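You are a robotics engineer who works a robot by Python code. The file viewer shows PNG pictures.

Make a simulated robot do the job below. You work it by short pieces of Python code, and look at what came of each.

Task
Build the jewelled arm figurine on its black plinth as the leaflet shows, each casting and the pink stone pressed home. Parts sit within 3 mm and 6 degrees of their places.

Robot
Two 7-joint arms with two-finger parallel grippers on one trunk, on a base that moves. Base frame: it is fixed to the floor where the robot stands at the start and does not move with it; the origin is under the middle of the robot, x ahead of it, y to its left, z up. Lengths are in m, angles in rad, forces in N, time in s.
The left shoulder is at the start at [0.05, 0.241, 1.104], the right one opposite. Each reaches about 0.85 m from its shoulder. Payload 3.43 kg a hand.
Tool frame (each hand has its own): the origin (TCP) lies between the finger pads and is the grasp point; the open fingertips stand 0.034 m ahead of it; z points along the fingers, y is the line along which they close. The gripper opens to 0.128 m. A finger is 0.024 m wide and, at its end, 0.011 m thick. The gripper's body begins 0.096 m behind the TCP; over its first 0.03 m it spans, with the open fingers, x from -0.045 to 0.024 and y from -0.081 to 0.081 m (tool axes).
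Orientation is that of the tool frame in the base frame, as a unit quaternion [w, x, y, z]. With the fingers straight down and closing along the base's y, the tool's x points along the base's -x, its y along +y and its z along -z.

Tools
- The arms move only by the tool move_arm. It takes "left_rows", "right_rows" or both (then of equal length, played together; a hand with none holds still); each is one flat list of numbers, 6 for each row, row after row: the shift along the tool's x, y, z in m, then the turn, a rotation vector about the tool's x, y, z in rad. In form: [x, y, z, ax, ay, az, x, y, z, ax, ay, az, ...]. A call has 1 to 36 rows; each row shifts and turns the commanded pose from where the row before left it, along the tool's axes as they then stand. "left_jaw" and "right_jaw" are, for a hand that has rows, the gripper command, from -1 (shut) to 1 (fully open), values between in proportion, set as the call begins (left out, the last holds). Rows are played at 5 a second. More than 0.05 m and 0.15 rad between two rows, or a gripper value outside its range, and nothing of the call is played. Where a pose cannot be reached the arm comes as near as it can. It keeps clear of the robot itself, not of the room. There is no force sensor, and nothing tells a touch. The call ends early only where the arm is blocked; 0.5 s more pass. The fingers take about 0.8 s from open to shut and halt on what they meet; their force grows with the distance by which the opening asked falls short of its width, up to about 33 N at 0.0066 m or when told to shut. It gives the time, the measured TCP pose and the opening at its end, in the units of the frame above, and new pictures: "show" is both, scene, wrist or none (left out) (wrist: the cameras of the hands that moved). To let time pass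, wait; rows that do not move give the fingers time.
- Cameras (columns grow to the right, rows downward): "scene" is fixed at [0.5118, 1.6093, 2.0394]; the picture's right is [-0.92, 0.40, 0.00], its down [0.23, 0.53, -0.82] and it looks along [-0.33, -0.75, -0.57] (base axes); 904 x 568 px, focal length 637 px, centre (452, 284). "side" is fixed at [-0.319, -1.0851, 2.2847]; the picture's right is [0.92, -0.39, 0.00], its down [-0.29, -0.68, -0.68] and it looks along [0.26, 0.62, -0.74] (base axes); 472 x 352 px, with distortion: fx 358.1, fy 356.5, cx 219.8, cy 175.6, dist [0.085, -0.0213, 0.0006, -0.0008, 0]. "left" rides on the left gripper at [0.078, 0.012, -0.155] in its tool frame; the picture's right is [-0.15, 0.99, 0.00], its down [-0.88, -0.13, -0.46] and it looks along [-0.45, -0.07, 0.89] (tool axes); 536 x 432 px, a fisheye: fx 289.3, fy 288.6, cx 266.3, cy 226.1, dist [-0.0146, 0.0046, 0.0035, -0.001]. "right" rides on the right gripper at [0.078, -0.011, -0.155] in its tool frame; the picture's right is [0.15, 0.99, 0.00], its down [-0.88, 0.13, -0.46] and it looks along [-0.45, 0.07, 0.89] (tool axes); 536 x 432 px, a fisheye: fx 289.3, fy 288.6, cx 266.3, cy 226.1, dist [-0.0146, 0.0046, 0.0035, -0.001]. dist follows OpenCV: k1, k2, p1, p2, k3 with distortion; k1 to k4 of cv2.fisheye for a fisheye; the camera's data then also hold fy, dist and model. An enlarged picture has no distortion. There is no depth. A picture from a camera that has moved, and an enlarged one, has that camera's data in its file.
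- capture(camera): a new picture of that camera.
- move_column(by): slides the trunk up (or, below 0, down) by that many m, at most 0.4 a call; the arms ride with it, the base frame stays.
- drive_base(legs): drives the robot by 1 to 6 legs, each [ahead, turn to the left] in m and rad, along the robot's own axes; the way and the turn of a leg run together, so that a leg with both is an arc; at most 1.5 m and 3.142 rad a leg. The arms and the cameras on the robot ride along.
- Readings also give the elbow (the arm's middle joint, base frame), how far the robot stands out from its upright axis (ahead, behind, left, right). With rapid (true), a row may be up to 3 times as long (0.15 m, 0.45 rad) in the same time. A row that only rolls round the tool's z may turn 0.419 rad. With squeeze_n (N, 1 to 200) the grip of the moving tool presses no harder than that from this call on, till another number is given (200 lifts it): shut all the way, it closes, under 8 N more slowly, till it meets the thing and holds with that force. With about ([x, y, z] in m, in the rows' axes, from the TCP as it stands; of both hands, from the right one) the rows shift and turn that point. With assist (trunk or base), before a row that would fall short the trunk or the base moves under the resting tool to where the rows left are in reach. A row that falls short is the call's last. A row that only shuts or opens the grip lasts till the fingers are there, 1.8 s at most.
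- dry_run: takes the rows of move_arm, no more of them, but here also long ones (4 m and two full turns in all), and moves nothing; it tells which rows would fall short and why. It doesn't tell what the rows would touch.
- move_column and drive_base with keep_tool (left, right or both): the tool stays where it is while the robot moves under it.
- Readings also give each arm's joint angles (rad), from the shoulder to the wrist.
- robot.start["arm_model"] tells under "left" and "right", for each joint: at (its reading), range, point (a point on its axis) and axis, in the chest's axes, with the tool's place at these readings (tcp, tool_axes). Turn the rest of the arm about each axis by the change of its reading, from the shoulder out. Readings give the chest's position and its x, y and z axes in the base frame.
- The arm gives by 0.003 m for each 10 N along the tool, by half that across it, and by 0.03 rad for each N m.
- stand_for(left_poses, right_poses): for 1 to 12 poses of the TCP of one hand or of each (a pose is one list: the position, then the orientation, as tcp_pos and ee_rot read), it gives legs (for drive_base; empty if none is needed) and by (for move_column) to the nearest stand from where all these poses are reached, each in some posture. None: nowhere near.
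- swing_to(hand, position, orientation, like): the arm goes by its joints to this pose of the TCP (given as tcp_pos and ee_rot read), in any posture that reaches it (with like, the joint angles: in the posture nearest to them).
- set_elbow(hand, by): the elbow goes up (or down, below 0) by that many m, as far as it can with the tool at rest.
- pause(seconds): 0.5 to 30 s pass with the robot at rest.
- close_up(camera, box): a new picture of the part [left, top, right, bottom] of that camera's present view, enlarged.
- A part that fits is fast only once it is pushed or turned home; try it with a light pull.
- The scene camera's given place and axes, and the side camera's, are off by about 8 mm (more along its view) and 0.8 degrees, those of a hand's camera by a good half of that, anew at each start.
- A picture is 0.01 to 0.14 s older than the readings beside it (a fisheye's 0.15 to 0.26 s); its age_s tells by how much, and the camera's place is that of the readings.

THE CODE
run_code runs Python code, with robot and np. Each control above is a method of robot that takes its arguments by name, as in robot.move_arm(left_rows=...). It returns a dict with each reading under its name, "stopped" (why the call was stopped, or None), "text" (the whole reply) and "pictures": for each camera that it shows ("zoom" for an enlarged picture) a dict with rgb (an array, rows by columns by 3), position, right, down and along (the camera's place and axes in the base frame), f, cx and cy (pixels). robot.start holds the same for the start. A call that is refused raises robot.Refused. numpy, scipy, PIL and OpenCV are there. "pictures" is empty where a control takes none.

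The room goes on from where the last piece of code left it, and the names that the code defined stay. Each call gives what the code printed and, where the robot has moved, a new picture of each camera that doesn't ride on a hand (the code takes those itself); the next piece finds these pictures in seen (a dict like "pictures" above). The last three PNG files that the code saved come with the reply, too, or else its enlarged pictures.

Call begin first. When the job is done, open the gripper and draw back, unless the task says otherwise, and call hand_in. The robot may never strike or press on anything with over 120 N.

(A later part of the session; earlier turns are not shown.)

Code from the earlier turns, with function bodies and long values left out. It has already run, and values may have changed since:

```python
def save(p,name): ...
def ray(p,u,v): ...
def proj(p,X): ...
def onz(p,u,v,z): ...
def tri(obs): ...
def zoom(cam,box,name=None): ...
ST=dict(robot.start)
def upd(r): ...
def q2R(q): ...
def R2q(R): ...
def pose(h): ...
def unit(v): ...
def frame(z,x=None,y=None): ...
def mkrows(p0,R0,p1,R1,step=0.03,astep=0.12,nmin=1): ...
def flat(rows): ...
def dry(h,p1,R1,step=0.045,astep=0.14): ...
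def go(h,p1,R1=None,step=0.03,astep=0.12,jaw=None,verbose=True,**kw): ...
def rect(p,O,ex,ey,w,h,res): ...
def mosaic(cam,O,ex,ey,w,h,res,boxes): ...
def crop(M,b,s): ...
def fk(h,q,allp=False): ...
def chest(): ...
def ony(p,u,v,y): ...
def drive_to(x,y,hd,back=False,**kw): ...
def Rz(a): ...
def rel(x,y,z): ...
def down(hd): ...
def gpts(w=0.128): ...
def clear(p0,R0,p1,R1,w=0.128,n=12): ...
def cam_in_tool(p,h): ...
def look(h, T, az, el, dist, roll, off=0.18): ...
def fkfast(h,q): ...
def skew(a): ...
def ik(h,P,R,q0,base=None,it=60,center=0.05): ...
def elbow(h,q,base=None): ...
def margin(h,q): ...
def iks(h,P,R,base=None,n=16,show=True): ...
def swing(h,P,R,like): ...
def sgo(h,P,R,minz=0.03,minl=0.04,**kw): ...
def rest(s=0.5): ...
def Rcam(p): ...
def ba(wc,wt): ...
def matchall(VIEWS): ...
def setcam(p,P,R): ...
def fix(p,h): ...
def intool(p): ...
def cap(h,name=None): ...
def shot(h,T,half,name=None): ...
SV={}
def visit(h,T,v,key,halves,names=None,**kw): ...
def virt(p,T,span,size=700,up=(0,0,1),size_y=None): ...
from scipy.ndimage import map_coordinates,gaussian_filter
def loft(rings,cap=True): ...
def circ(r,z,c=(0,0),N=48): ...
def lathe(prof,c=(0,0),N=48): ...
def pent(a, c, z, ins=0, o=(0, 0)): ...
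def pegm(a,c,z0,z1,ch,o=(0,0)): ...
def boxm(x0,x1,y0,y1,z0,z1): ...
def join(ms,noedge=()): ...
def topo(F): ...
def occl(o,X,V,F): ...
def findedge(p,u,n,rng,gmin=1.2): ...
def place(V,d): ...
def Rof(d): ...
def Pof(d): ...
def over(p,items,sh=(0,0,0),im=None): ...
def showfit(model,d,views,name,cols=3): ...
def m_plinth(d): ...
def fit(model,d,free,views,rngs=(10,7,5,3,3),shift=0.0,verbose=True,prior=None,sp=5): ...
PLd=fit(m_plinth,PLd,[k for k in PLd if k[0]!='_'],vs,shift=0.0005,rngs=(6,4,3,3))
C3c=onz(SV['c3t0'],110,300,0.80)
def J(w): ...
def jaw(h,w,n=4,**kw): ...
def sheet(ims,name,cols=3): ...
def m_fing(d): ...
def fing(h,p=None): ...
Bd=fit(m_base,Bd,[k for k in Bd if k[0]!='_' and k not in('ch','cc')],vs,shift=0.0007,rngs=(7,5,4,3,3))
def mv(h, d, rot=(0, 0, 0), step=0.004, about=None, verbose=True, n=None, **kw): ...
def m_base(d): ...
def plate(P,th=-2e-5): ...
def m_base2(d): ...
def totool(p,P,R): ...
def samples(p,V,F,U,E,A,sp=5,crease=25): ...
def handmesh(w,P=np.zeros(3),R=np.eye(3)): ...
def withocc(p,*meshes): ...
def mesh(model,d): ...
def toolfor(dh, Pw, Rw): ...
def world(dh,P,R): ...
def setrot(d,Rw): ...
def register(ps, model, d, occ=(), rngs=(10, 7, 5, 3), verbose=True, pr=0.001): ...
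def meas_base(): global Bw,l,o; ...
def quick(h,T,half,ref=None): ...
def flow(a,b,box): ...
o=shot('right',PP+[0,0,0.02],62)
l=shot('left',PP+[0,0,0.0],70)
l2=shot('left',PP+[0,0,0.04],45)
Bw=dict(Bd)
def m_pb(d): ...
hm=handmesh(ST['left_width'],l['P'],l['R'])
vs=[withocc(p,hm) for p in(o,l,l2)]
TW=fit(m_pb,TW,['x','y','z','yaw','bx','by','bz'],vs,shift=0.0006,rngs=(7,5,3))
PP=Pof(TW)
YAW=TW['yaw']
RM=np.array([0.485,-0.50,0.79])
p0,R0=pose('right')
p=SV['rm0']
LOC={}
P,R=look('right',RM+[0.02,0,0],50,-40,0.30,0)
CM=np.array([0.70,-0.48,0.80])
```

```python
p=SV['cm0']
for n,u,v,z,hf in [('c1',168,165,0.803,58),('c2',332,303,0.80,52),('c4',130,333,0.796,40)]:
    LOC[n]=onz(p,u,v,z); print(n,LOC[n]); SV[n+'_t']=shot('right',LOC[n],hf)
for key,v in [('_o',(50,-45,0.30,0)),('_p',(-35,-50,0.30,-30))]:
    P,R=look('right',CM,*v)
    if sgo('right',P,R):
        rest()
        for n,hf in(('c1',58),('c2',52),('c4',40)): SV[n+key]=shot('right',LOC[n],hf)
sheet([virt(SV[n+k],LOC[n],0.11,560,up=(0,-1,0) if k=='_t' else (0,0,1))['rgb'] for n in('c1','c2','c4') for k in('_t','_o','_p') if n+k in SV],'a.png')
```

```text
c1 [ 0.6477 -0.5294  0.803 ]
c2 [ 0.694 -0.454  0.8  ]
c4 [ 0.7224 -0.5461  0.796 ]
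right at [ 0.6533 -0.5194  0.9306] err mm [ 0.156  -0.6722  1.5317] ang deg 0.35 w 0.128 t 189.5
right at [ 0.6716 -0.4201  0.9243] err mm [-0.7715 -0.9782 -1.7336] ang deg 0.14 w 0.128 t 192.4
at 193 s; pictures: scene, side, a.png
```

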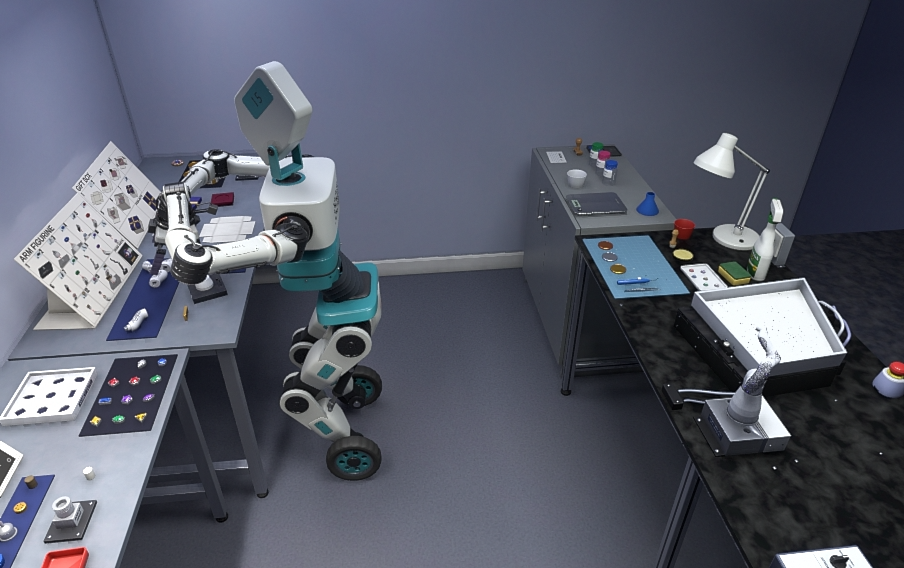

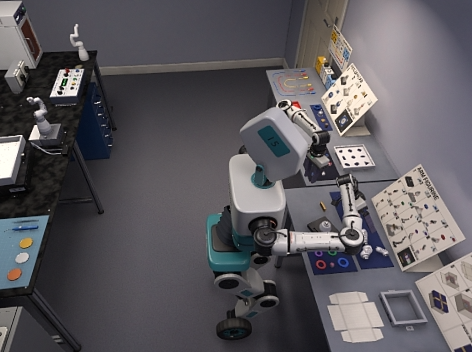

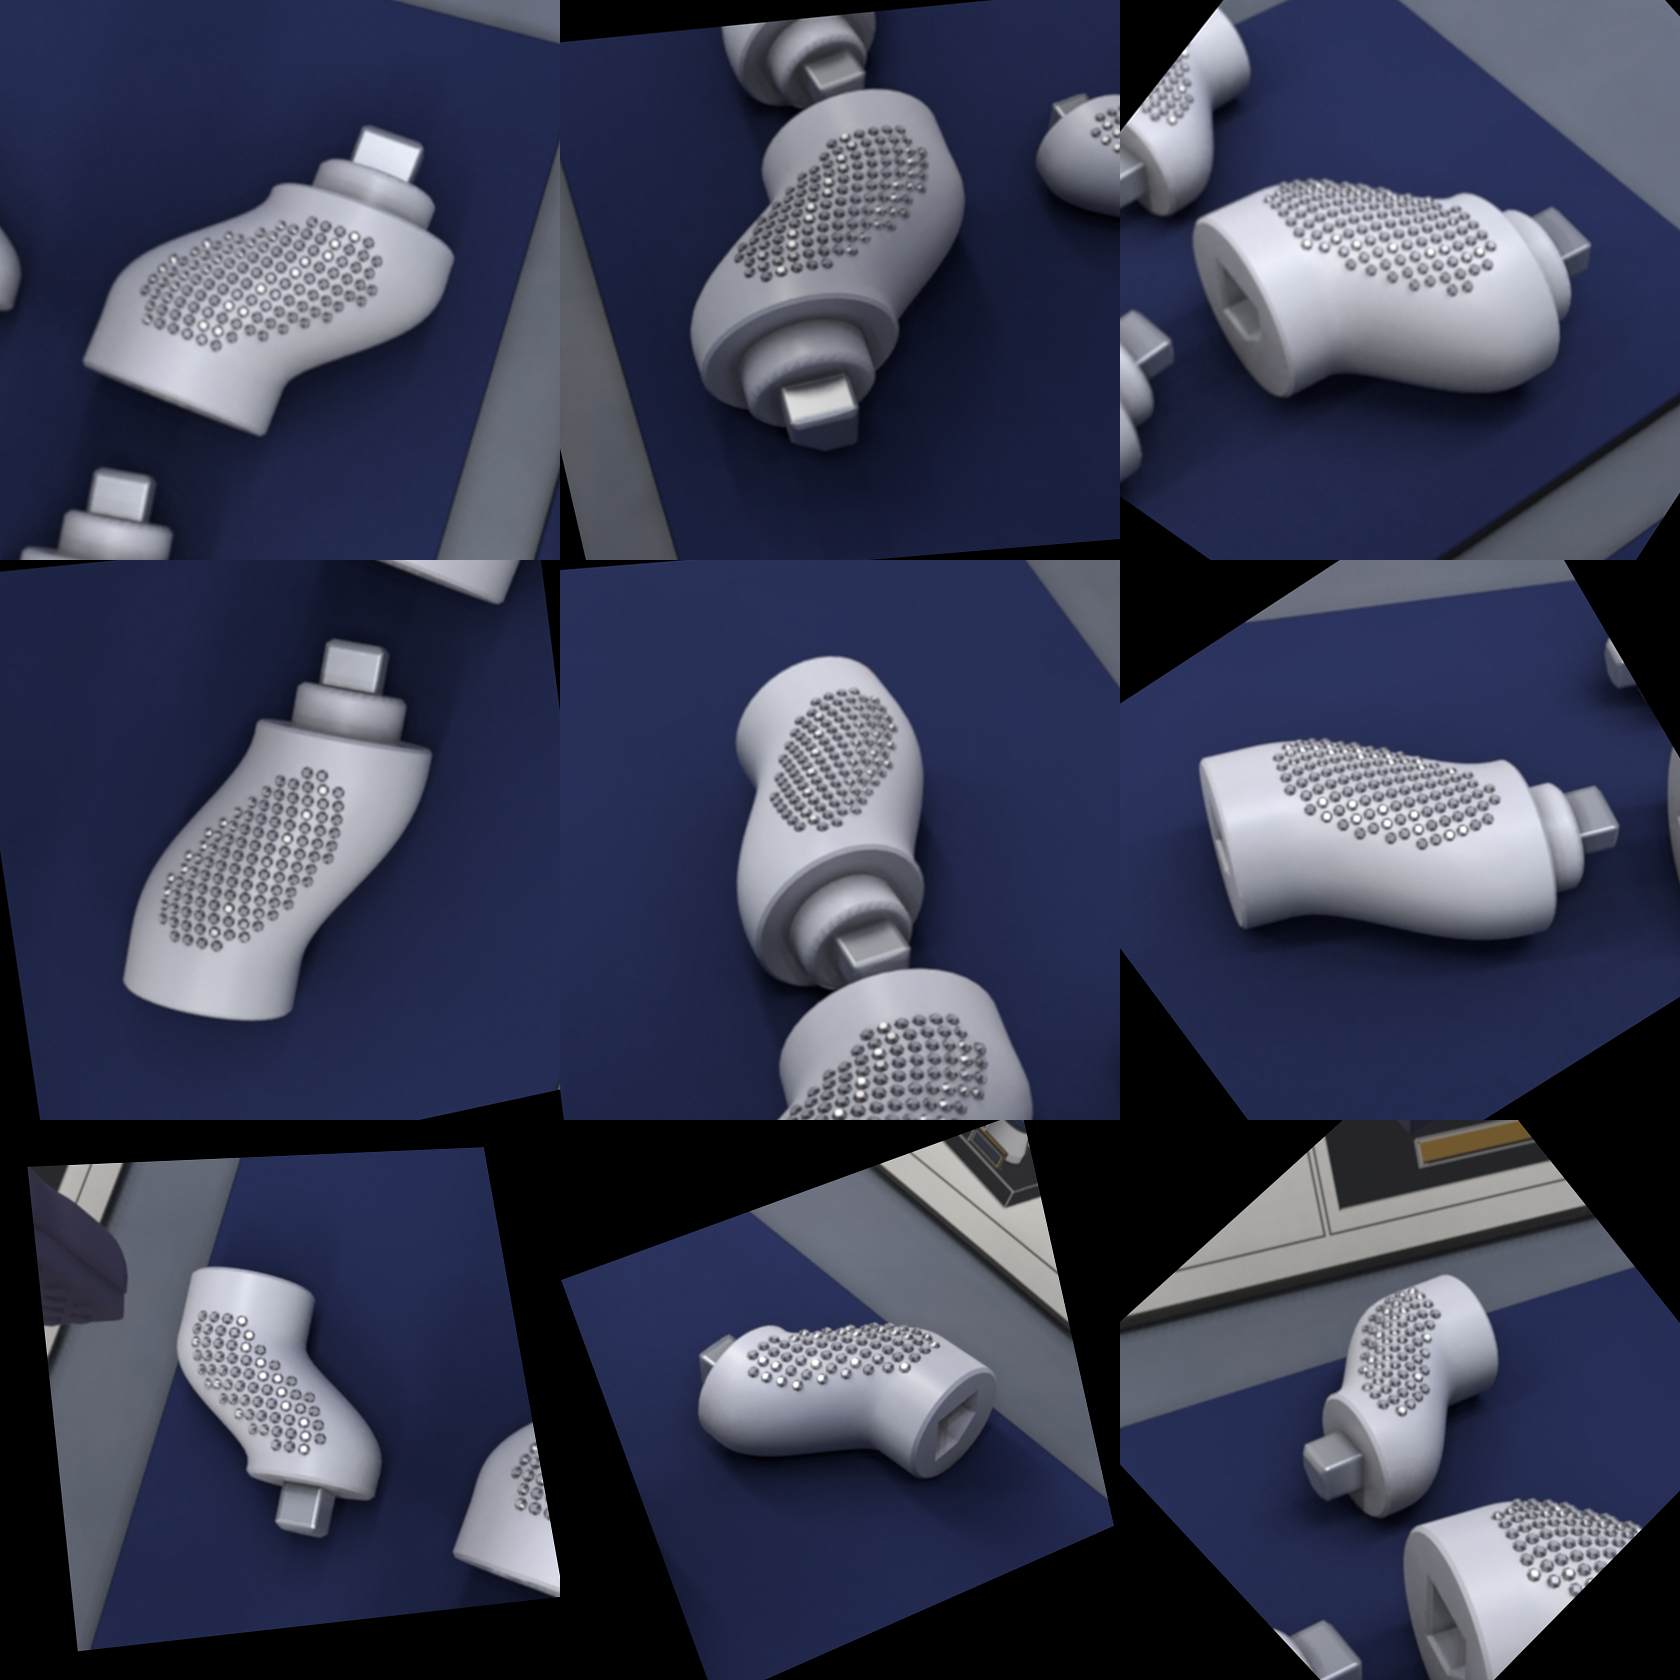

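```python
from scipy.interpolate import CubicSpline,PchipInterpolator
KN=np.array([0,0.16,0.3,0.44,0.58,0.72,0.86,1.0])
def cline(d,s):
    ys=np.r_[0,[d['y%d'%i] for i in range(1,7)],d['off']]
    y=CubicSpline(KN,ys,bc_type=((1,0),(1,0)))(s)
    r=CubicSpline([0,0.25,0.5,0.75,1],[d['r0'],d['r1'],d['r2'],d['r3'],d['r4']],bc_type='natural')(s)
    return y,r
def m_cast(d,parts=False):
    H=d['H']; s=np.linspace(0.0007/H,1-0.0007/H,24); y,r=cline(d,s); N=40
    rings=[circ(r[0]-0.0007,0,(0,0),N)]+[circ(ri,si*H,(0,yi),N) for si,yi,ri in zip(s,y,r)]+[circ(r[-1]-0.0007,H,(0,d['off']),N)]
    o=(0,d['off']); ms=[loft(rings),plate(pent(d['sa'],d['sc'],0))]; z=H
    if d.get('hascollar',1):
        ms.append(lathe([(d['rc'],H),(d['rc'],H+d['hc']-0.001),(d['rc']-0.001,H+d['hc'])],o,N)); z=H+d['hc']
    ms.append(pegm(d['a'],d['c'],z,z+d['hp'],0.0008,o))
    return join(ms)
def initcast(pv,z,sock,sh,peg,r,rc,a,sa):
    S,Sh,Pg=[onz(pv,*u,z) for u in(sock,sh,peg)]; zz=unit(Pg-Sh); xx=np.array([0,0,-1.]); yy=np.cross(zz,xx)
    H=(Sh-S)@zz; off=(Sh-S)@yy
    d=dict(x=S[0],y=S[1],z=S[2],R0=np.stack([xx,yy,zz],1),rx=0,ry=0,yaw=0,H=H,off=off,rc=rc,hc=0.009,a=a,c=0.9*a,hp=0.009,sa=sa,sc=0.87*sa,hascollar=rc>0)
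    for i in range(1,7):
        t=np.clip((KN[i]-0.2)/0.78,0,1); d['y%d'%i]=off*t*t*(3-2*t)
    for i in range(5): d['r%d'%i]=r*(1.04 if i in(1,2,3) else 1)
    return d
vt={n:virt(SV[n+'_t'],LOC[n],0.11,560,up=(0,-1,0)) for n in('c1','c2','c4')}; vt['c3']=virt(SV['c3t0'],C3c,0.14,up=(1,0,0))
CD={'c1':initcast(vt['c1'],0.805,(174,398),(362,222),(393,137),0.019,0.012,0.0064,0.0081),
    'c2':initcast(vt['c2'],0.803,(208,435),(345,177),(358,85),0.0168,0.0108,0.0058,0.0075),
    'c4':initcast(vt['c4'],0.798,(253,165),(312,363),(301,413),0.0123,0,0.0046,0.0063),
    'c3':initcast(vt['c3'],0.800,(470,498),(195,253),(173,165),0.0148,0.0094,0.0052,0.0069)}
CV={n:[SV[n+k] for k in('_t','_o','_p')] for n in('c1','c2','c4')}; CV['c3']=[SV['c3t0'],SV['c3o0'],SV['c3p0']]
POSE=['x','y','z','rx','ry','yaw']; BODY=['H','off']+['y%d'%i for i in range(1,7)]+['r%d'%i for i in range(5)]
for n in('c1','c2','c3','c4'):
    d=fit(m_cast,CD[n],POSE+BODY,CV[n],shift=0.0005,rngs=(16,12,9,7,5),verbose=False,prior={k:0.002 for k in BODY})
    CD[n]=fit(m_cast,d,POSE+BODY+['a','hp','sa']+(['rc','hc'] if n!='c4' else []),CV[n],shift=0.0005,rngs=(6,4,3,3))
sheet([over(p,[(m_cast,CD[n])],s) for n in('c1','c2') for p,s in zip(CV[n],CD[n]['_sh'])],'a.png')
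sheet([over(p,[(m_cast,CD[n])],s) for n in('c3','c4') for p,s in zip(CV[n],CD[n]['_sh'])],'b.png')
```

```text
fit n 1135 / 1245 med 0.60 px sc 0.59 x=668.70(0.38) y=-505.40(0.31) z=803.36(0.63) rx=1.50(0.16)deg ry=-0.94(0.17)deg yaw=3.07(0.44)deg H=47.10(0.15) off=-21.74(0.18) y1=0.04(0.22) y2=-0.81(0.19) y3=-4.58(0.20) y4=-11.21(0.22) y5=-18.41(0.22) y6=-20.88(0.20) r0=19.60(0.12) r1=19.61(0.11) r2=23.51(0.13) r3=21.78(0.13) r4=18.98(0.09) a=5.80(0.06) hp=8.65(0.10) sa=8.57(0.29) rc=11.87(0.07) hc=8.81(0.08)
  shifts [[0.09, 0.03, 0.09], [-0.25, 0.03, 0.3], [0.15, -0.05, -0.38]]
fit n 1184 / 1331 med 0.69 px sc 0.55 x=708.85(0.44) y=-421.74(0.34) z=801.00(0.65) rx=2.42(0.16)deg ry=-0.28(0.18)deg yaw=2.03(0.57)deg H=57.21(0.16) off=-17.77(0.20) y1=-0.04(0.16) y2=-1.13(0.14) y3=-4.81(0.17) y4=-9.58(0.17) y5=-14.24(0.18) y6=-17.13(0.18) r0=17.24(0.11) r1=17.45(0.08) r2=19.27(0.09) r3=18.46(0.09) r4=16.97(0.08) a=5.54(0.05) hp=8.62(0.10) sa=9.76(0.60) rc=10.42(0.07) hc=8.98(0.07)
  shifts [[0.24, -0.09, -0.78], [-0.18, -0.09, 0.62], [-0.07, 0.18, 0.16]]
fit n 785 / 897 med 0.35 px sc 0.65 x=742.50(0.32) y=-260.28(0.36) z=799.73(0.54) rx=-0.86(0.26)deg ry=0.11(0.32)deg yaw=0.09(0.50)deg H=62.66(0.25) off=41.99(0.33) y1=0.17(0.17) y2=1.26(0.22) y3=7.62(0.30) y4=18.79(0.38) y5=33.65(0.37) y6=39.45(0.30) r0=15.10(0.10) r1=15.45(0.12) r2=16.90(0.22) r3=18.30(0.16) r4=14.87(0.13) a=4.66(0.08) hp=8.95(0.14) sa=6.65(0.13) rc=9.08(0.11) hc=8.43(0.11)
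  shifts [[-0.3, 0.14, -0.01], [0.22, -0.07, -0.14], [0.08, -0.07, 0.15]]
fit n 960 / 1000 med 0.35 px sc 0.74 x=727.38(0.47) y=-569.56(0.34) z=797.28(0.65) rx=-1.09(0.17)deg ry=0.04(0.17)deg yaw=0.14(0.37)deg H=38.33(0.12) off=20.10(0.15) y1=0.11(0.11) y2=0.48(0.12) y3=6.03(0.15) y4=12.92(0.15) y5=17.42(0.17) y6=19.41(0.17) r0=12.58(0.07) r1=12.66(0.06) r2=13.04(0.09) r3=13.59(0.08) r4=12.52(0.07) a=4.04(0.04) hp=9.04(0.07) sa=5.88(0.09)
  shifts [[0.1, -0.46, -0.13], [0.09, 0.2, 0.19], [-0.2, 0.27, -0.05]]
at 193 s; pictures: a.png, b.png
```

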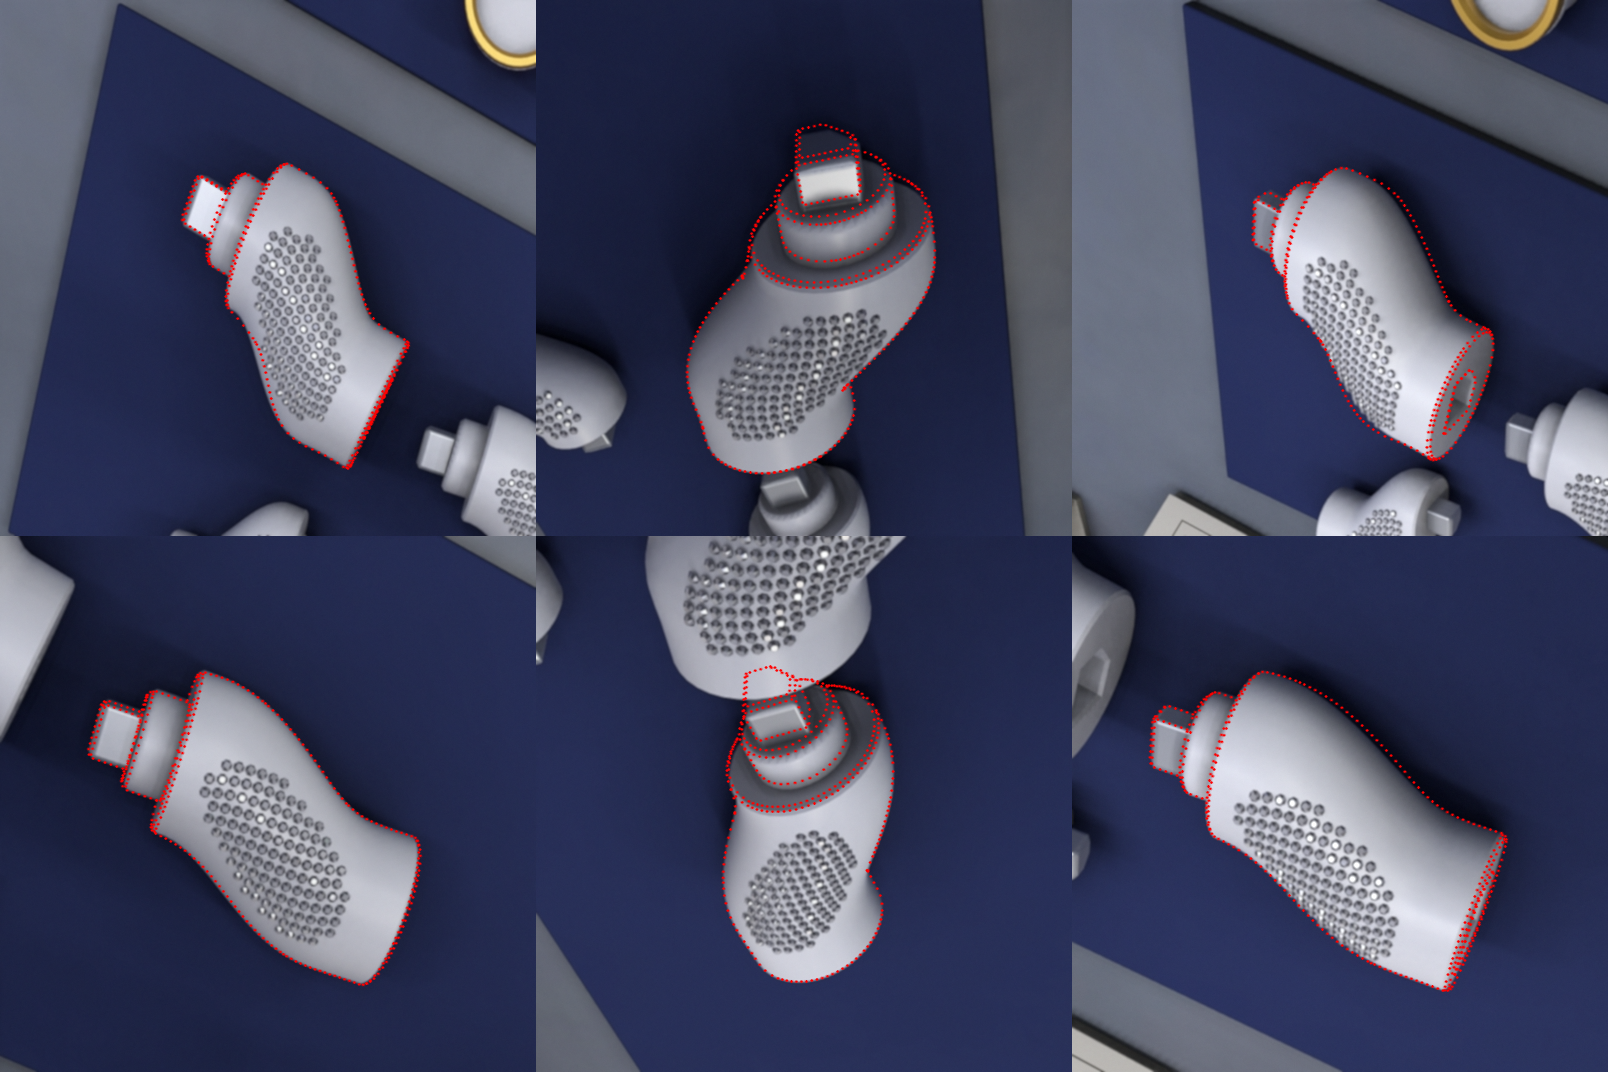

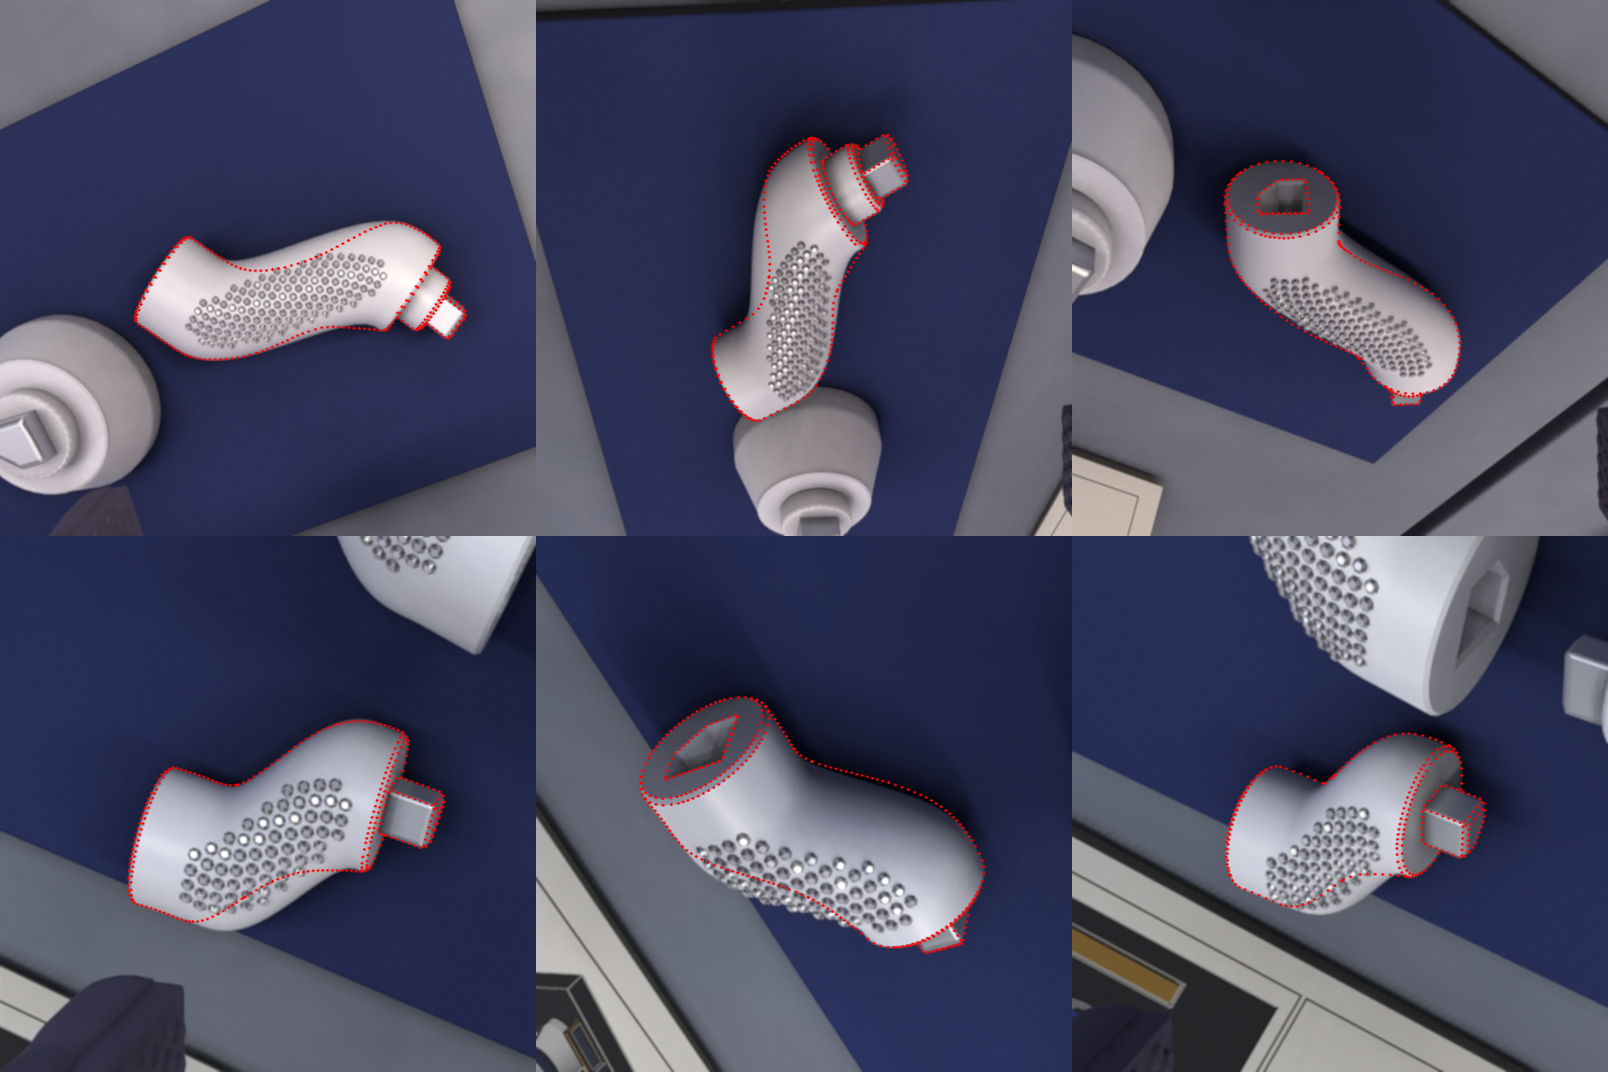

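```python
KN=np.array([0,0.14,0.26,0.38,0.5,0.62,0.74,0.86,1.0]); NK=len(KN)
def cline(d,s):
    y=CubicSpline(KN,np.r_[0,[d['y%d'%i] for i in range(1,NK-1)],d['off']],bc_type=((1,0),'natural'))(s)
    w=CubicSpline(KN,np.r_[d['r0'],[d['w%d'%i] for i in range(1,NK-1)],d['r4']],bc_type='natural')(s)
    r=CubicSpline([0,0.5,1],[d['r0'],d['r2'],d['r4']],bc_type='natural')(s)
    return y,w,r
def ell(r,w,z,y,N=40):
    a=np.arange(N)*2*np.pi/N; return np.stack([r*np.cos(a),y+w*np.sin(a),np.full(N,z)],1)
def m_cast(d):
    H=d['H']; s=np.linspace(0.0007/H,1-0.0007/H,26); y,w,r=cline(d,s); N=40
    rings=[circ(r[0]-0.0007,0,(0,0),N)]+[ell(ri,wi,si*H,yi) for si,yi,wi,ri in zip(s,y,w,r)]+[circ(r[-1]-0.0007,H,(0,d['off']),N)]
    o=(0,d['off']); ms=[loft(rings),plate(pent(d['sa'],0.87*d['sa'],0))]; z=H
    if d.get('hascollar',1):
        ms.append(lathe([(d['rc'],H),(d['rc'],H+d['hc']-0.001),(d['rc']-0.001,H+d['hc'])],o,N)); z=H+d['hc']
    ms.append(pegm(d['a'],0.9*d['a'],z,z+d['hp'],0.0008,o))
    return join(ms)
BODY=['H','off','r0','r2','r4']+['y%d'%i for i in range(1,NK-1)]+['w%d'%i for i in range(1,NK-1)]
for n in CD:
    d=CD[n]; p=CV[n][0]; ys=np.arange(-0.06,0.07,0.0001)
    for i in range(1,NK-1):
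        X=place(np.stack([0*ys,ys,0*ys+KN[i]*d['H']],1),d)+d['_sh'][0]; uv=proj(p,X)
        g=map_coordinates(p['rgb'][:,:,0].astype(float),[uv[:,1],uv[:,0]],order=1); b=map_coordinates(p['rgb'][:,:,2].astype(float),[uv[:,1],uv[:,0]],order=1)
        m=g>55; t=np.clip((KN[i]-0.2)/0.78,0,1); c=np.argmin(np.abs(ys-d['off']*t*t*(3-2*t)))
        m=np.convolve(m,np.ones(9),'same')>4; a=c; b_=c
        while a>0 and m[a]: a-=1
        while b_<len(m)-1 and m[b_]: b_+=1
        print(n,i,(ys[a]*1000).round(1),(ys[b_]*1000).round(1),end='; ')
        d['y%d'%i]=(ys[a]+ys[b_])/2; d['w%d'%i]=(ys[b_]-ys[a])/2
    d['r2']=(d['r0']+d['r4'])/2; print()
```

```text
c1 1 -19.3 19.7; c1 2 -19.7 19.8; c1 3 -24.8 19.8; c1 4 -31.5 17.7; c1 5 -37.2 13.0; c1 6 -40.7 6.7; c1 7 -41.5 0.4; 
c2 1 -17.5 18.0; c2 2 -18.2 17.7; c2 3 -21.6 16.2; c2 4 -26.0 13.2; c2 5 -30.2 9.1; c2 6 -33.4 4.6; c2 7 -35.0 1.0; 
c4 1 -28.2 13.4; c4 2 -27.4 13.4; c4 3 -39.2 16.0; c4 4 -12.0 22.3; c4 5 -7.3 28.2; c4 6 -1.1 32.1; c4 7 4.8 33.4; 
c3 1 -16.1 15.8; c3 2 -15.8 18.9; c3 3 -12.8 27.8; c3 4 -6.2 38.2; c3 5 3.0 47.6; c3 6 13.4 54.3; c3 7 22.5 57.2;
at 193 s; pictures: none, as the robot has not moved
```

```python
d=CD['c4']
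for i,(a,b) in zip((1,2,3),((-0.013,0.0134),(-0.0133,0.0134),(-0.0135,0.016))): d['y%d'%i]=(a+b)/2; d['w%d'%i]=(b-a)/2
for n,a,sa in(('c1',0.0063,0.0081),('c2',0.0056,0.0074),('c3',0.0048,0.0067),('c4',0.0042,0.0059)):
    CD[n].update(a=a,sa=sa)
    d=fit(m_cast,CD[n],POSE+BODY,CV[n],shift=0.0005,rngs=(8,6,5),verbose=False,prior={k:0.001 for k in BODY})
    CD[n]=fit(m_cast,d,POSE+BODY+['a','hp','sa']+(['rc','hc'] if n!='c4' else []),CV[n],shift=0.0005,rngs=(4,3,3),prior={'sa':0.0002,'a':0.0002})
sheet([over(p,[(m_cast,CD[n])],s) for n in('c1','c2') for p,s in zip(CV[n],CD[n]['_sh'])],'a.png')
sheet([over(p,[(m_cast,CD[n])],s) for n in('c3','c4') for p,s in zip(CV[n],CD[n]['_sh'])],'b.png')
def m_ring(d):
    ri,ro,h=d['ri'],d['ro'],d['h']; c=0.0008
    V,F=loft([circ(r,z) for r,z in [(ri+c,0),(ro,0),(ro,h),(ri+c,h),(ri,h-c),(ri,c),(ri+c,0)]],cap=False)
    n=len(V)-48; F=np.where(F>=n,F-n,F); return V[:n],F,np.ones(len(F),bool)
RG={}
for n,ro,ri in(('blue',0.024,0.0135),('red',0.022,0.0125),('green',0.020,0.011),('purple',0.018,0.0097)):
    d=dict(x=LOC[n][0],y=LOC[n][1],z=0.784,ri=ri,ro=ro,h=0.008); vs=[SV[n+'_t'],SV[n+'_o']]
    d=fit(m_ring,d,['x','y','z'],vs,shift=0.0005,rngs=(20,14,10),verbose=False)
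    RG[n]=fit(m_ring,d,['x','y','z','ri','ro','h'],vs,shift=0.0005,rngs=(8,6,4,3))
sheet([over(SV[n+k],[(m_ring,RG[n])],s)[::1] for n in('blue','purple') for k,s in zip(('_t','_o'),RG[n]['_sh'])],'c.png',cols=2)
```

```text
fit n 1138 / 1231 med 0.60 px sc 0.62 x=668.67(0.38) y=-505.39(0.31) z=803.57(0.63) rx=1.38(0.17)deg ry=-0.68(0.19)deg yaw=2.79(0.44)deg H=47.05(0.15) off=-21.79(0.19) r0=19.33(0.13) r2=20.01(0.30) r4=19.03(0.10) y1=-0.09(0.22) y2=-0.33(0.20) y3=-2.86(0.20) y4=-7.35(0.21) y5=-12.70(0.23) y6=-17.58(0.22) y7=-21.16(0.19) w1=19.18(0.18) w2=19.57(0.19) w3=22.07(0.18) w4=24.17(0.20) w5=24.55(0.22) w6=23.27(0.20) w7=20.30(0.14) a=5.87(0.06) hp=8.63(0.10) sa=8.20(0.17) rc=11.82(0.08) hc=8.85(0.08)
  shifts [[0.14, -0.0, 0.06], [-0.31, 0.06, 0.42], [0.16, -0.06, -0.48]]
fit n 1206 / 1305 med 0.27 px sc 0.72 x=708.34(0.44) y=-422.15(0.34) z=801.97(0.64) rx=2.24(0.14)deg ry=0.13(0.15)deg yaw=0.10(0.47)deg H=56.38(0.16) off=-18.10(0.17) r0=17.07(0.12) r2=17.32(0.20) r4=17.11(0.07) y1=-0.01(0.15) y2=-0.55(0.13) y3=-2.95(0.15) y4=-6.57(0.15) y5=-10.70(0.15) y6=-14.47(0.16) y7=-17.20(0.16) w1=17.15(0.12) w2=17.45(0.12) w3=18.57(0.12) w4=19.32(0.13) w5=19.42(0.12) w6=18.74(0.12) w7=17.70(0.10) a=5.53(0.05) hp=8.76(0.10) sa=7.43(0.19) rc=10.62(0.06) hc=8.78(0.07)
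  shifts [[0.06, -0.34, -0.0], [0.03, 0.15, 0.27], [-0.09, 0.18, -0.26]]
fit n 853 / 900 med 0.23 px sc 0.80 x=742.43(0.32) y=-260.25(0.36) z=799.72(0.54) rx=-0.72(0.26)deg ry=0.10(0.31)deg yaw=0.11(0.47)deg H=62.61(0.24) off=42.13(0.33) r0=15.07(0.10) r2=15.63(0.35) r4=15.06(0.12) y1=0.12(0.18) y2=1.69(0.19) y3=7.61(0.21) y4=16.02(0.23) y5=25.39(0.24) y6=33.91(0.26) y7=40.13(0.27) w1=15.26(0.13) w2=16.64(0.17) w3=19.89(0.19) w4=21.75(0.23) w5=21.86(0.22) w6=20.13(0.20) w7=16.89(0.15) a=4.68(0.08) hp=8.90(0.14) sa=6.62(0.12) rc=9.06(0.11) hc=8.44(0.11)
  shifts [[-0.34, 0.14, -0.12], [0.23, -0.04, -0.11], [0.12, -0.11, 0.23]]
fit n 971 / 998 med 0.27 px sc 0.81 x=727.32(0.47) y=-569.59(0.34) z=797.32(0.64) rx=-1.08(0.18)deg ry=0.08(0.18)deg yaw=-0.03(0.35)deg H=38.33(0.12) off=20.03(0.15) r0=12.54(0.07) r2=12.76(0.14) r4=12.64(0.08) y1=0.06(0.12) y2=0.05(0.11) y3=1.52(0.13) y4=5.52(0.14) y5=10.63(0.15) y6=15.58(0.15) y7=19.14(0.15) w1=12.65(0.10) w2=12.64(0.12) w3=14.28(0.13) w4=16.72(0.13) w5=17.32(0.14) w6=16.35(0.13) w7=13.71(0.11) a=4.05(0.04) hp=9.02(0.07) sa=5.83(0.08)
  shifts [[0.14, -0.44, -0.19], [0.02, 0.18, 0.28], [-0.16, 0.26, -0.08]]
fit n 797 / 1020 med 0.35 px sc 0.59 x=527.06(0.51) y=-522.53(0.42) z=784.25(0.82) ri=13.55(0.05) ro=23.71(0.08) h=7.05(0.09)
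  shifts [[-0.33, 0.05, 0.2], [0.32, -0.06, -0.17]]
fit n 873 / 971 med 0.97 px sc 0.49 x=427.67(0.36) y=-492.59(0.47) z=784.35(0.82) ri=12.15(0.05) ro=21.97(0.07) h=7.65(0.08)
  shifts [[-0.13, 0.05, -0.08], [0.12, -0.06, 0.11]]
fit n 522 / 842 med 0.82 px sc 0.35 x=515.08(0.49) y=-456.10(0.55) z=783.54(0.83) ri=11.20(0.05) ro=20.01(0.07) h=6.31(0.10)
  shifts [[-0.0, -0.1, 0.11], [-0.0, 0.1, -0.09]]
fit n 447 / 775 med 1.39 px sc 0.23 x=452.12(0.38) y=-436.99(0.59) z=781.08(0.86) ri=9.73(0.05) ro=17.67(0.07) h=6.08(0.19)
  shifts [[-0.22, 0.08, -0.02], [0.22, -0.09, 0.04]]
at 193 s; pictures: a.png, b.png, c.png
```

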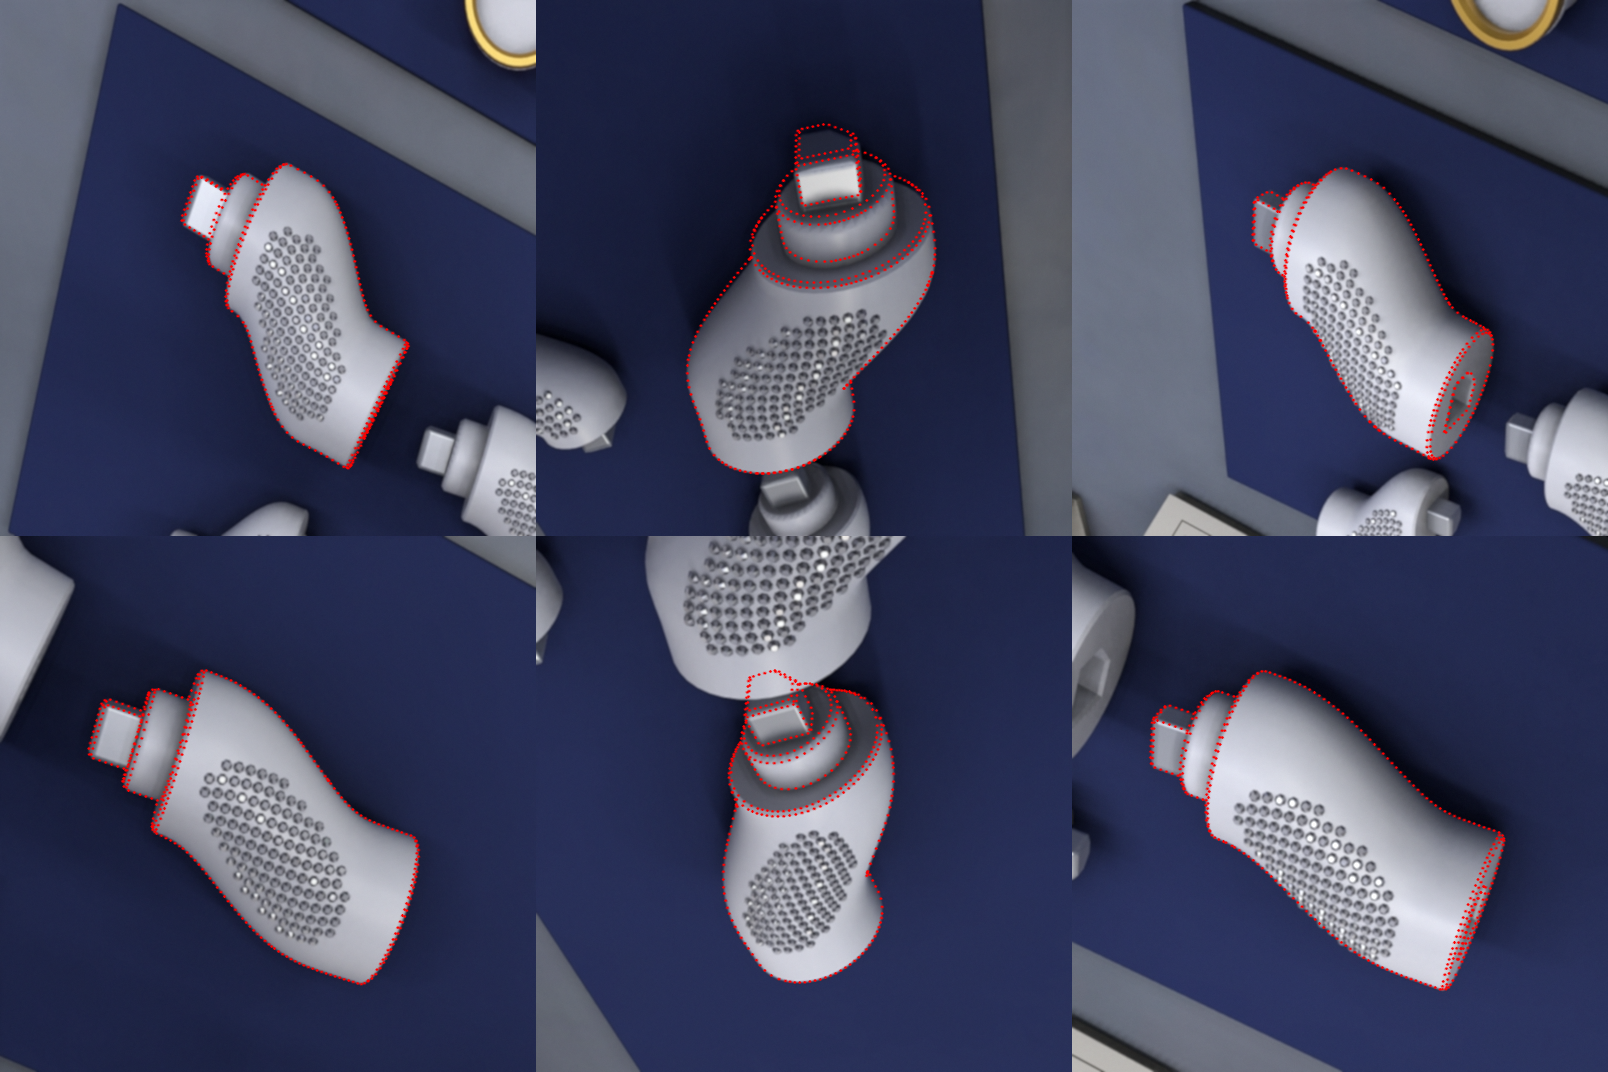

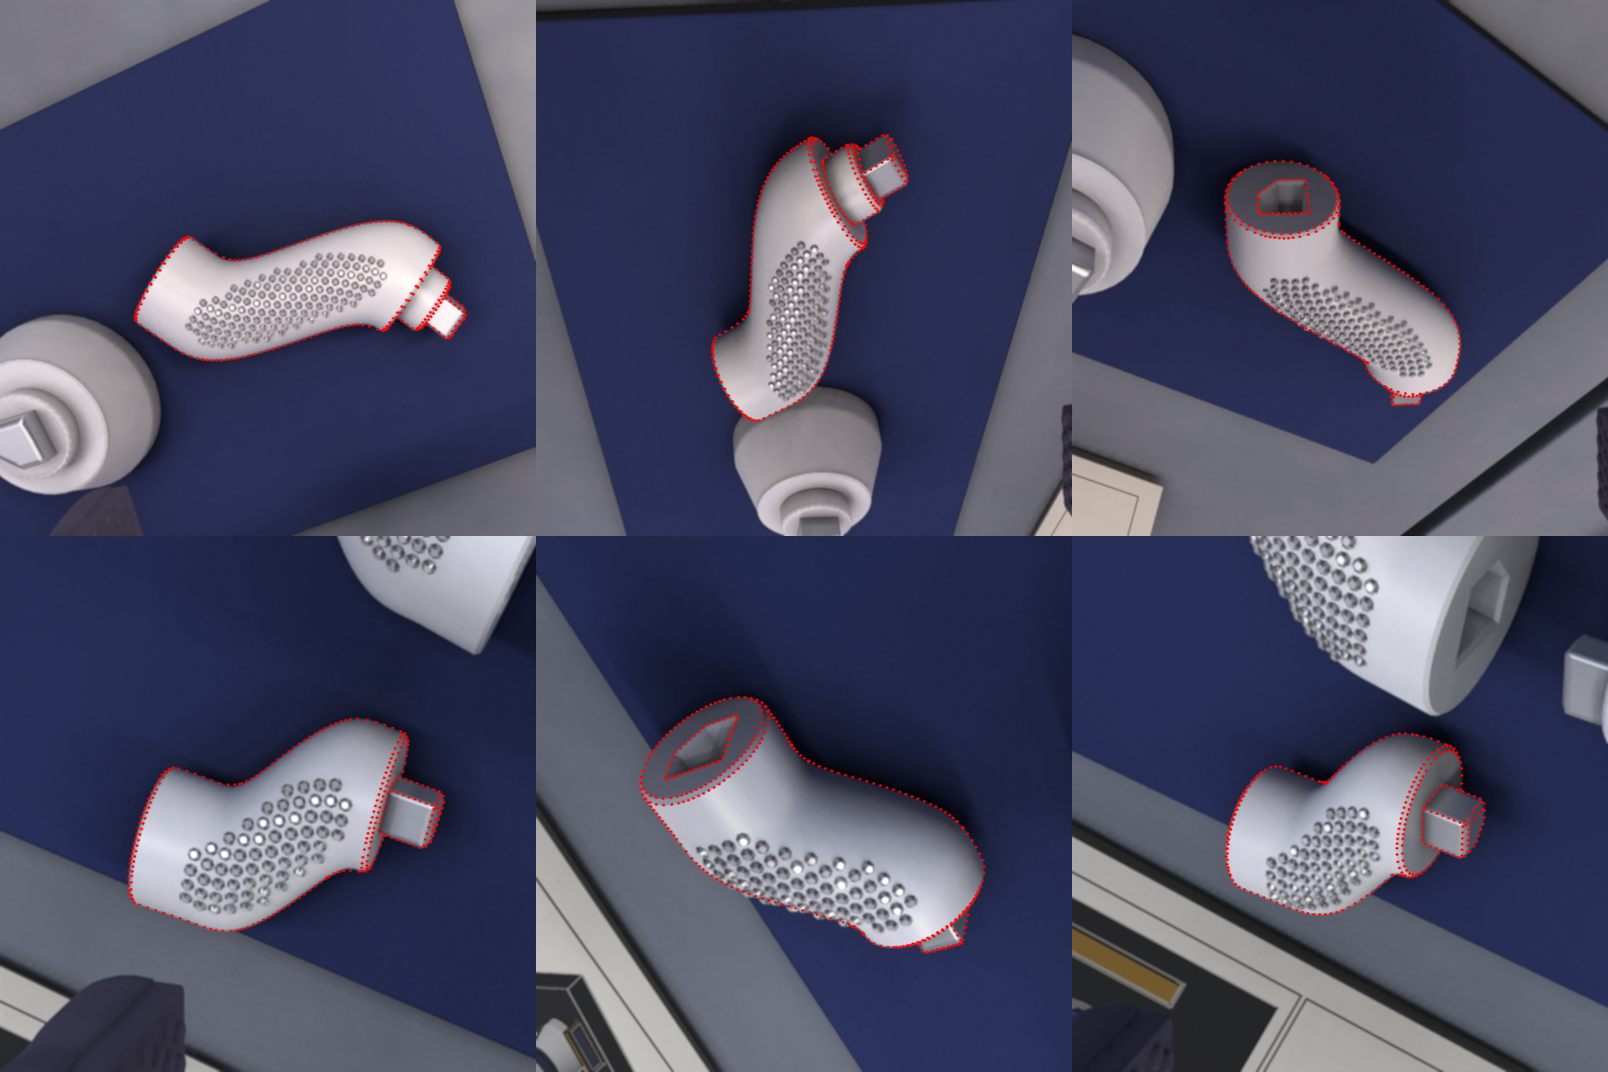

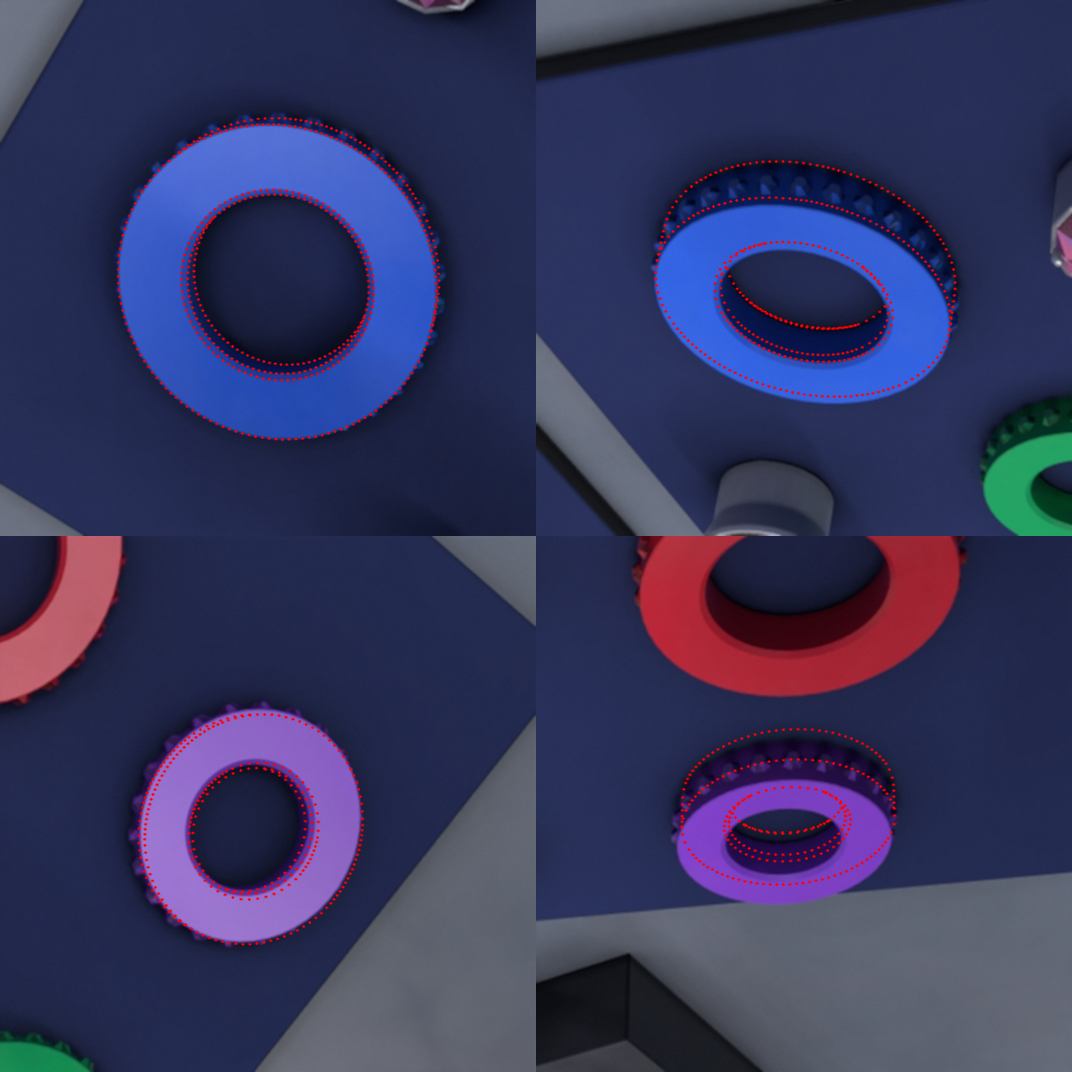

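```python
def findedge(p,u,n,rng,gmin=1.2):
    if '_g' not in p: p['_g']=gaussian_filter(np.sqrt(p['rgb'].astype(np.float32))*16,(0.8,0.8,0))
    s=np.arange(-rng-1,rng+1.01,0.5); tg=np.stack([n[:,1],-n[:,0]],1); pr=0
    for o in(-1.5,0,1.5):
        c=u[:,None,:]+n[:,None,:]*s[None,:,None]+tg[:,None,:]*o
        pr=pr+np.stack([map_coordinates(p['_g'][:,:,k],[c[...,1],c[...,0]],order=1,mode='nearest') for k in range(3)],-1)/3
    g=np.sqrt(((pr[:,2:]-pr[:,:-2])**2).mean(-1)); s=s[1:-1]; big=rng>=7
    pk=(g[:,1:-1]>=g[:,:-2])&(g[:,1:-1]>g[:,2:]); sc=g[:,1:-1]**(1.0 if big else 0.6)*pk*np.exp(-0.5*(s[1:-1]/((0.8 if big else 0.6)*rng))**2)
    i=sc.argmax(1)+1; r=np.arange(len(u)); g0,g1,g2=g[r,i-1],g[r,i],g[r,i+1]
    off=s[i]+0.25*np.clip((g0-g2)/np.minimum(g0-2*g1+g2,-1e-6),-2,2)
    return off,np.where((sc.max(1)>0)&(g1>gmin),np.minimum(g1/8,1),0)
for n,ro,ri in(('blue',0.024,0.0135),('red',0.022,0.0125),('green',0.020,0.011),('purple',0.018,0.0097)):
    d=dict(RG[n]); d.update(z=0.785,h=0.008); vs=[SV[n+'_t'],SV[n+'_o']]
    d=fit(m_ring,d,['x','y','z'],vs,shift=0.0005,rngs=(20,14,10,7),verbose=False)
    RG[n]=fit(m_ring,d,['x','y','z','ri','ro','h'],vs,shift=0.0005,rngs=(6,4,3))
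sheet([over(SV[n+k],[(m_ring,RG[n])],s)[::1] for n in('blue','purple') for k,s in zip(('_t','_o'),RG[n]['_sh'])],'c.png',cols=2)
d=dict(CD['c1']); d.update(yaw=0,ry=0,z=0.8042,a=0.0062,r0=0.0191,r2=0.0195,rc=0.012)
d=fit(m_cast,d,POSE,CV['c1'],shift=0.0005,rngs=(8,6,4),verbose=False,prior=dict(yaw=0.002,ry=0.002))
CD['c1']=fit(m_cast,d,POSE+BODY+['a','hp','sa','rc','hc'],CV['c1'],shift=0.0005,rngs=(4,3,3),prior={'sa':0.0002,'a':0.0002})
showfit(m_cast,CD['c1'],CV['c1'],'a.png')
```

```text
fit n 1010 / 1030 med 0.33 px sc 0.75 x=526.71(0.51) y=-522.64(0.41) z=784.35(0.82) ri=13.51(0.05) ro=23.62(0.08) h=8.44(0.07)
  shifts [[-0.24, 0.23, -0.18], [0.23, -0.23, 0.19]]
fit n 879 / 971 med 1.03 px sc 0.47 x=427.69(0.36) y=-492.63(0.47) z=784.36(0.82) ri=12.15(0.05) ro=21.93(0.07) h=7.68(0.08)
  shifts [[-0.13, 0.06, -0.07], [0.13, -0.06, 0.08]]
fit n 474 / 847 med 0.82 px sc 0.30 x=515.28(0.49) y=-456.00(0.55) z=782.54(0.85) ri=11.27(0.05) ro=20.12(0.08) h=7.04(0.12)
  shifts [[0.06, -0.01, -0.12], [-0.07, -0.0, 0.14]]
fit n 623 / 771 med 0.25 px sc 0.61 x=451.76(0.38) y=-438.64(0.59) z=784.19(0.83) ri=9.51(0.04) ro=17.64(0.06) h=7.09(0.12)
  shifts [[-0.13, 0.03, 0.07], [0.13, -0.04, -0.05]]
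fit n 1194 / 1236 med 0.37 px sc 0.73 x=668.64(0.38) y=-505.21(0.31) z=803.72(0.63) rx=1.40(0.15)deg ry=-0.41(0.17)deg yaw=0.55(0.39)deg H=46.58(0.14) off=-22.07(0.17) r0=19.18(0.13) r2=19.84(0.27) r4=19.08(0.08) y1=-0.03(0.21) y2=-0.29(0.19) y3=-2.69(0.18) y4=-7.14(0.18) y5=-12.51(0.19) y6=-17.56(0.19) y7=-21.11(0.18) w1=19.17(0.18) w2=19.46(0.18) w3=21.97(0.17) w4=24.20(0.18) w5=24.65(0.18) w6=23.26(0.17) w7=20.45(0.14) a=5.97(0.06) hp=8.95(0.08) sa=8.25(0.17) rc=12.05(0.06) hc=8.51(0.07)
  shifts [[0.14, -0.22, 0.17], [-0.03, 0.19, 0.17], [-0.11, 0.03, -0.34]]
at 193 s; pictures: c.png, a.png
```

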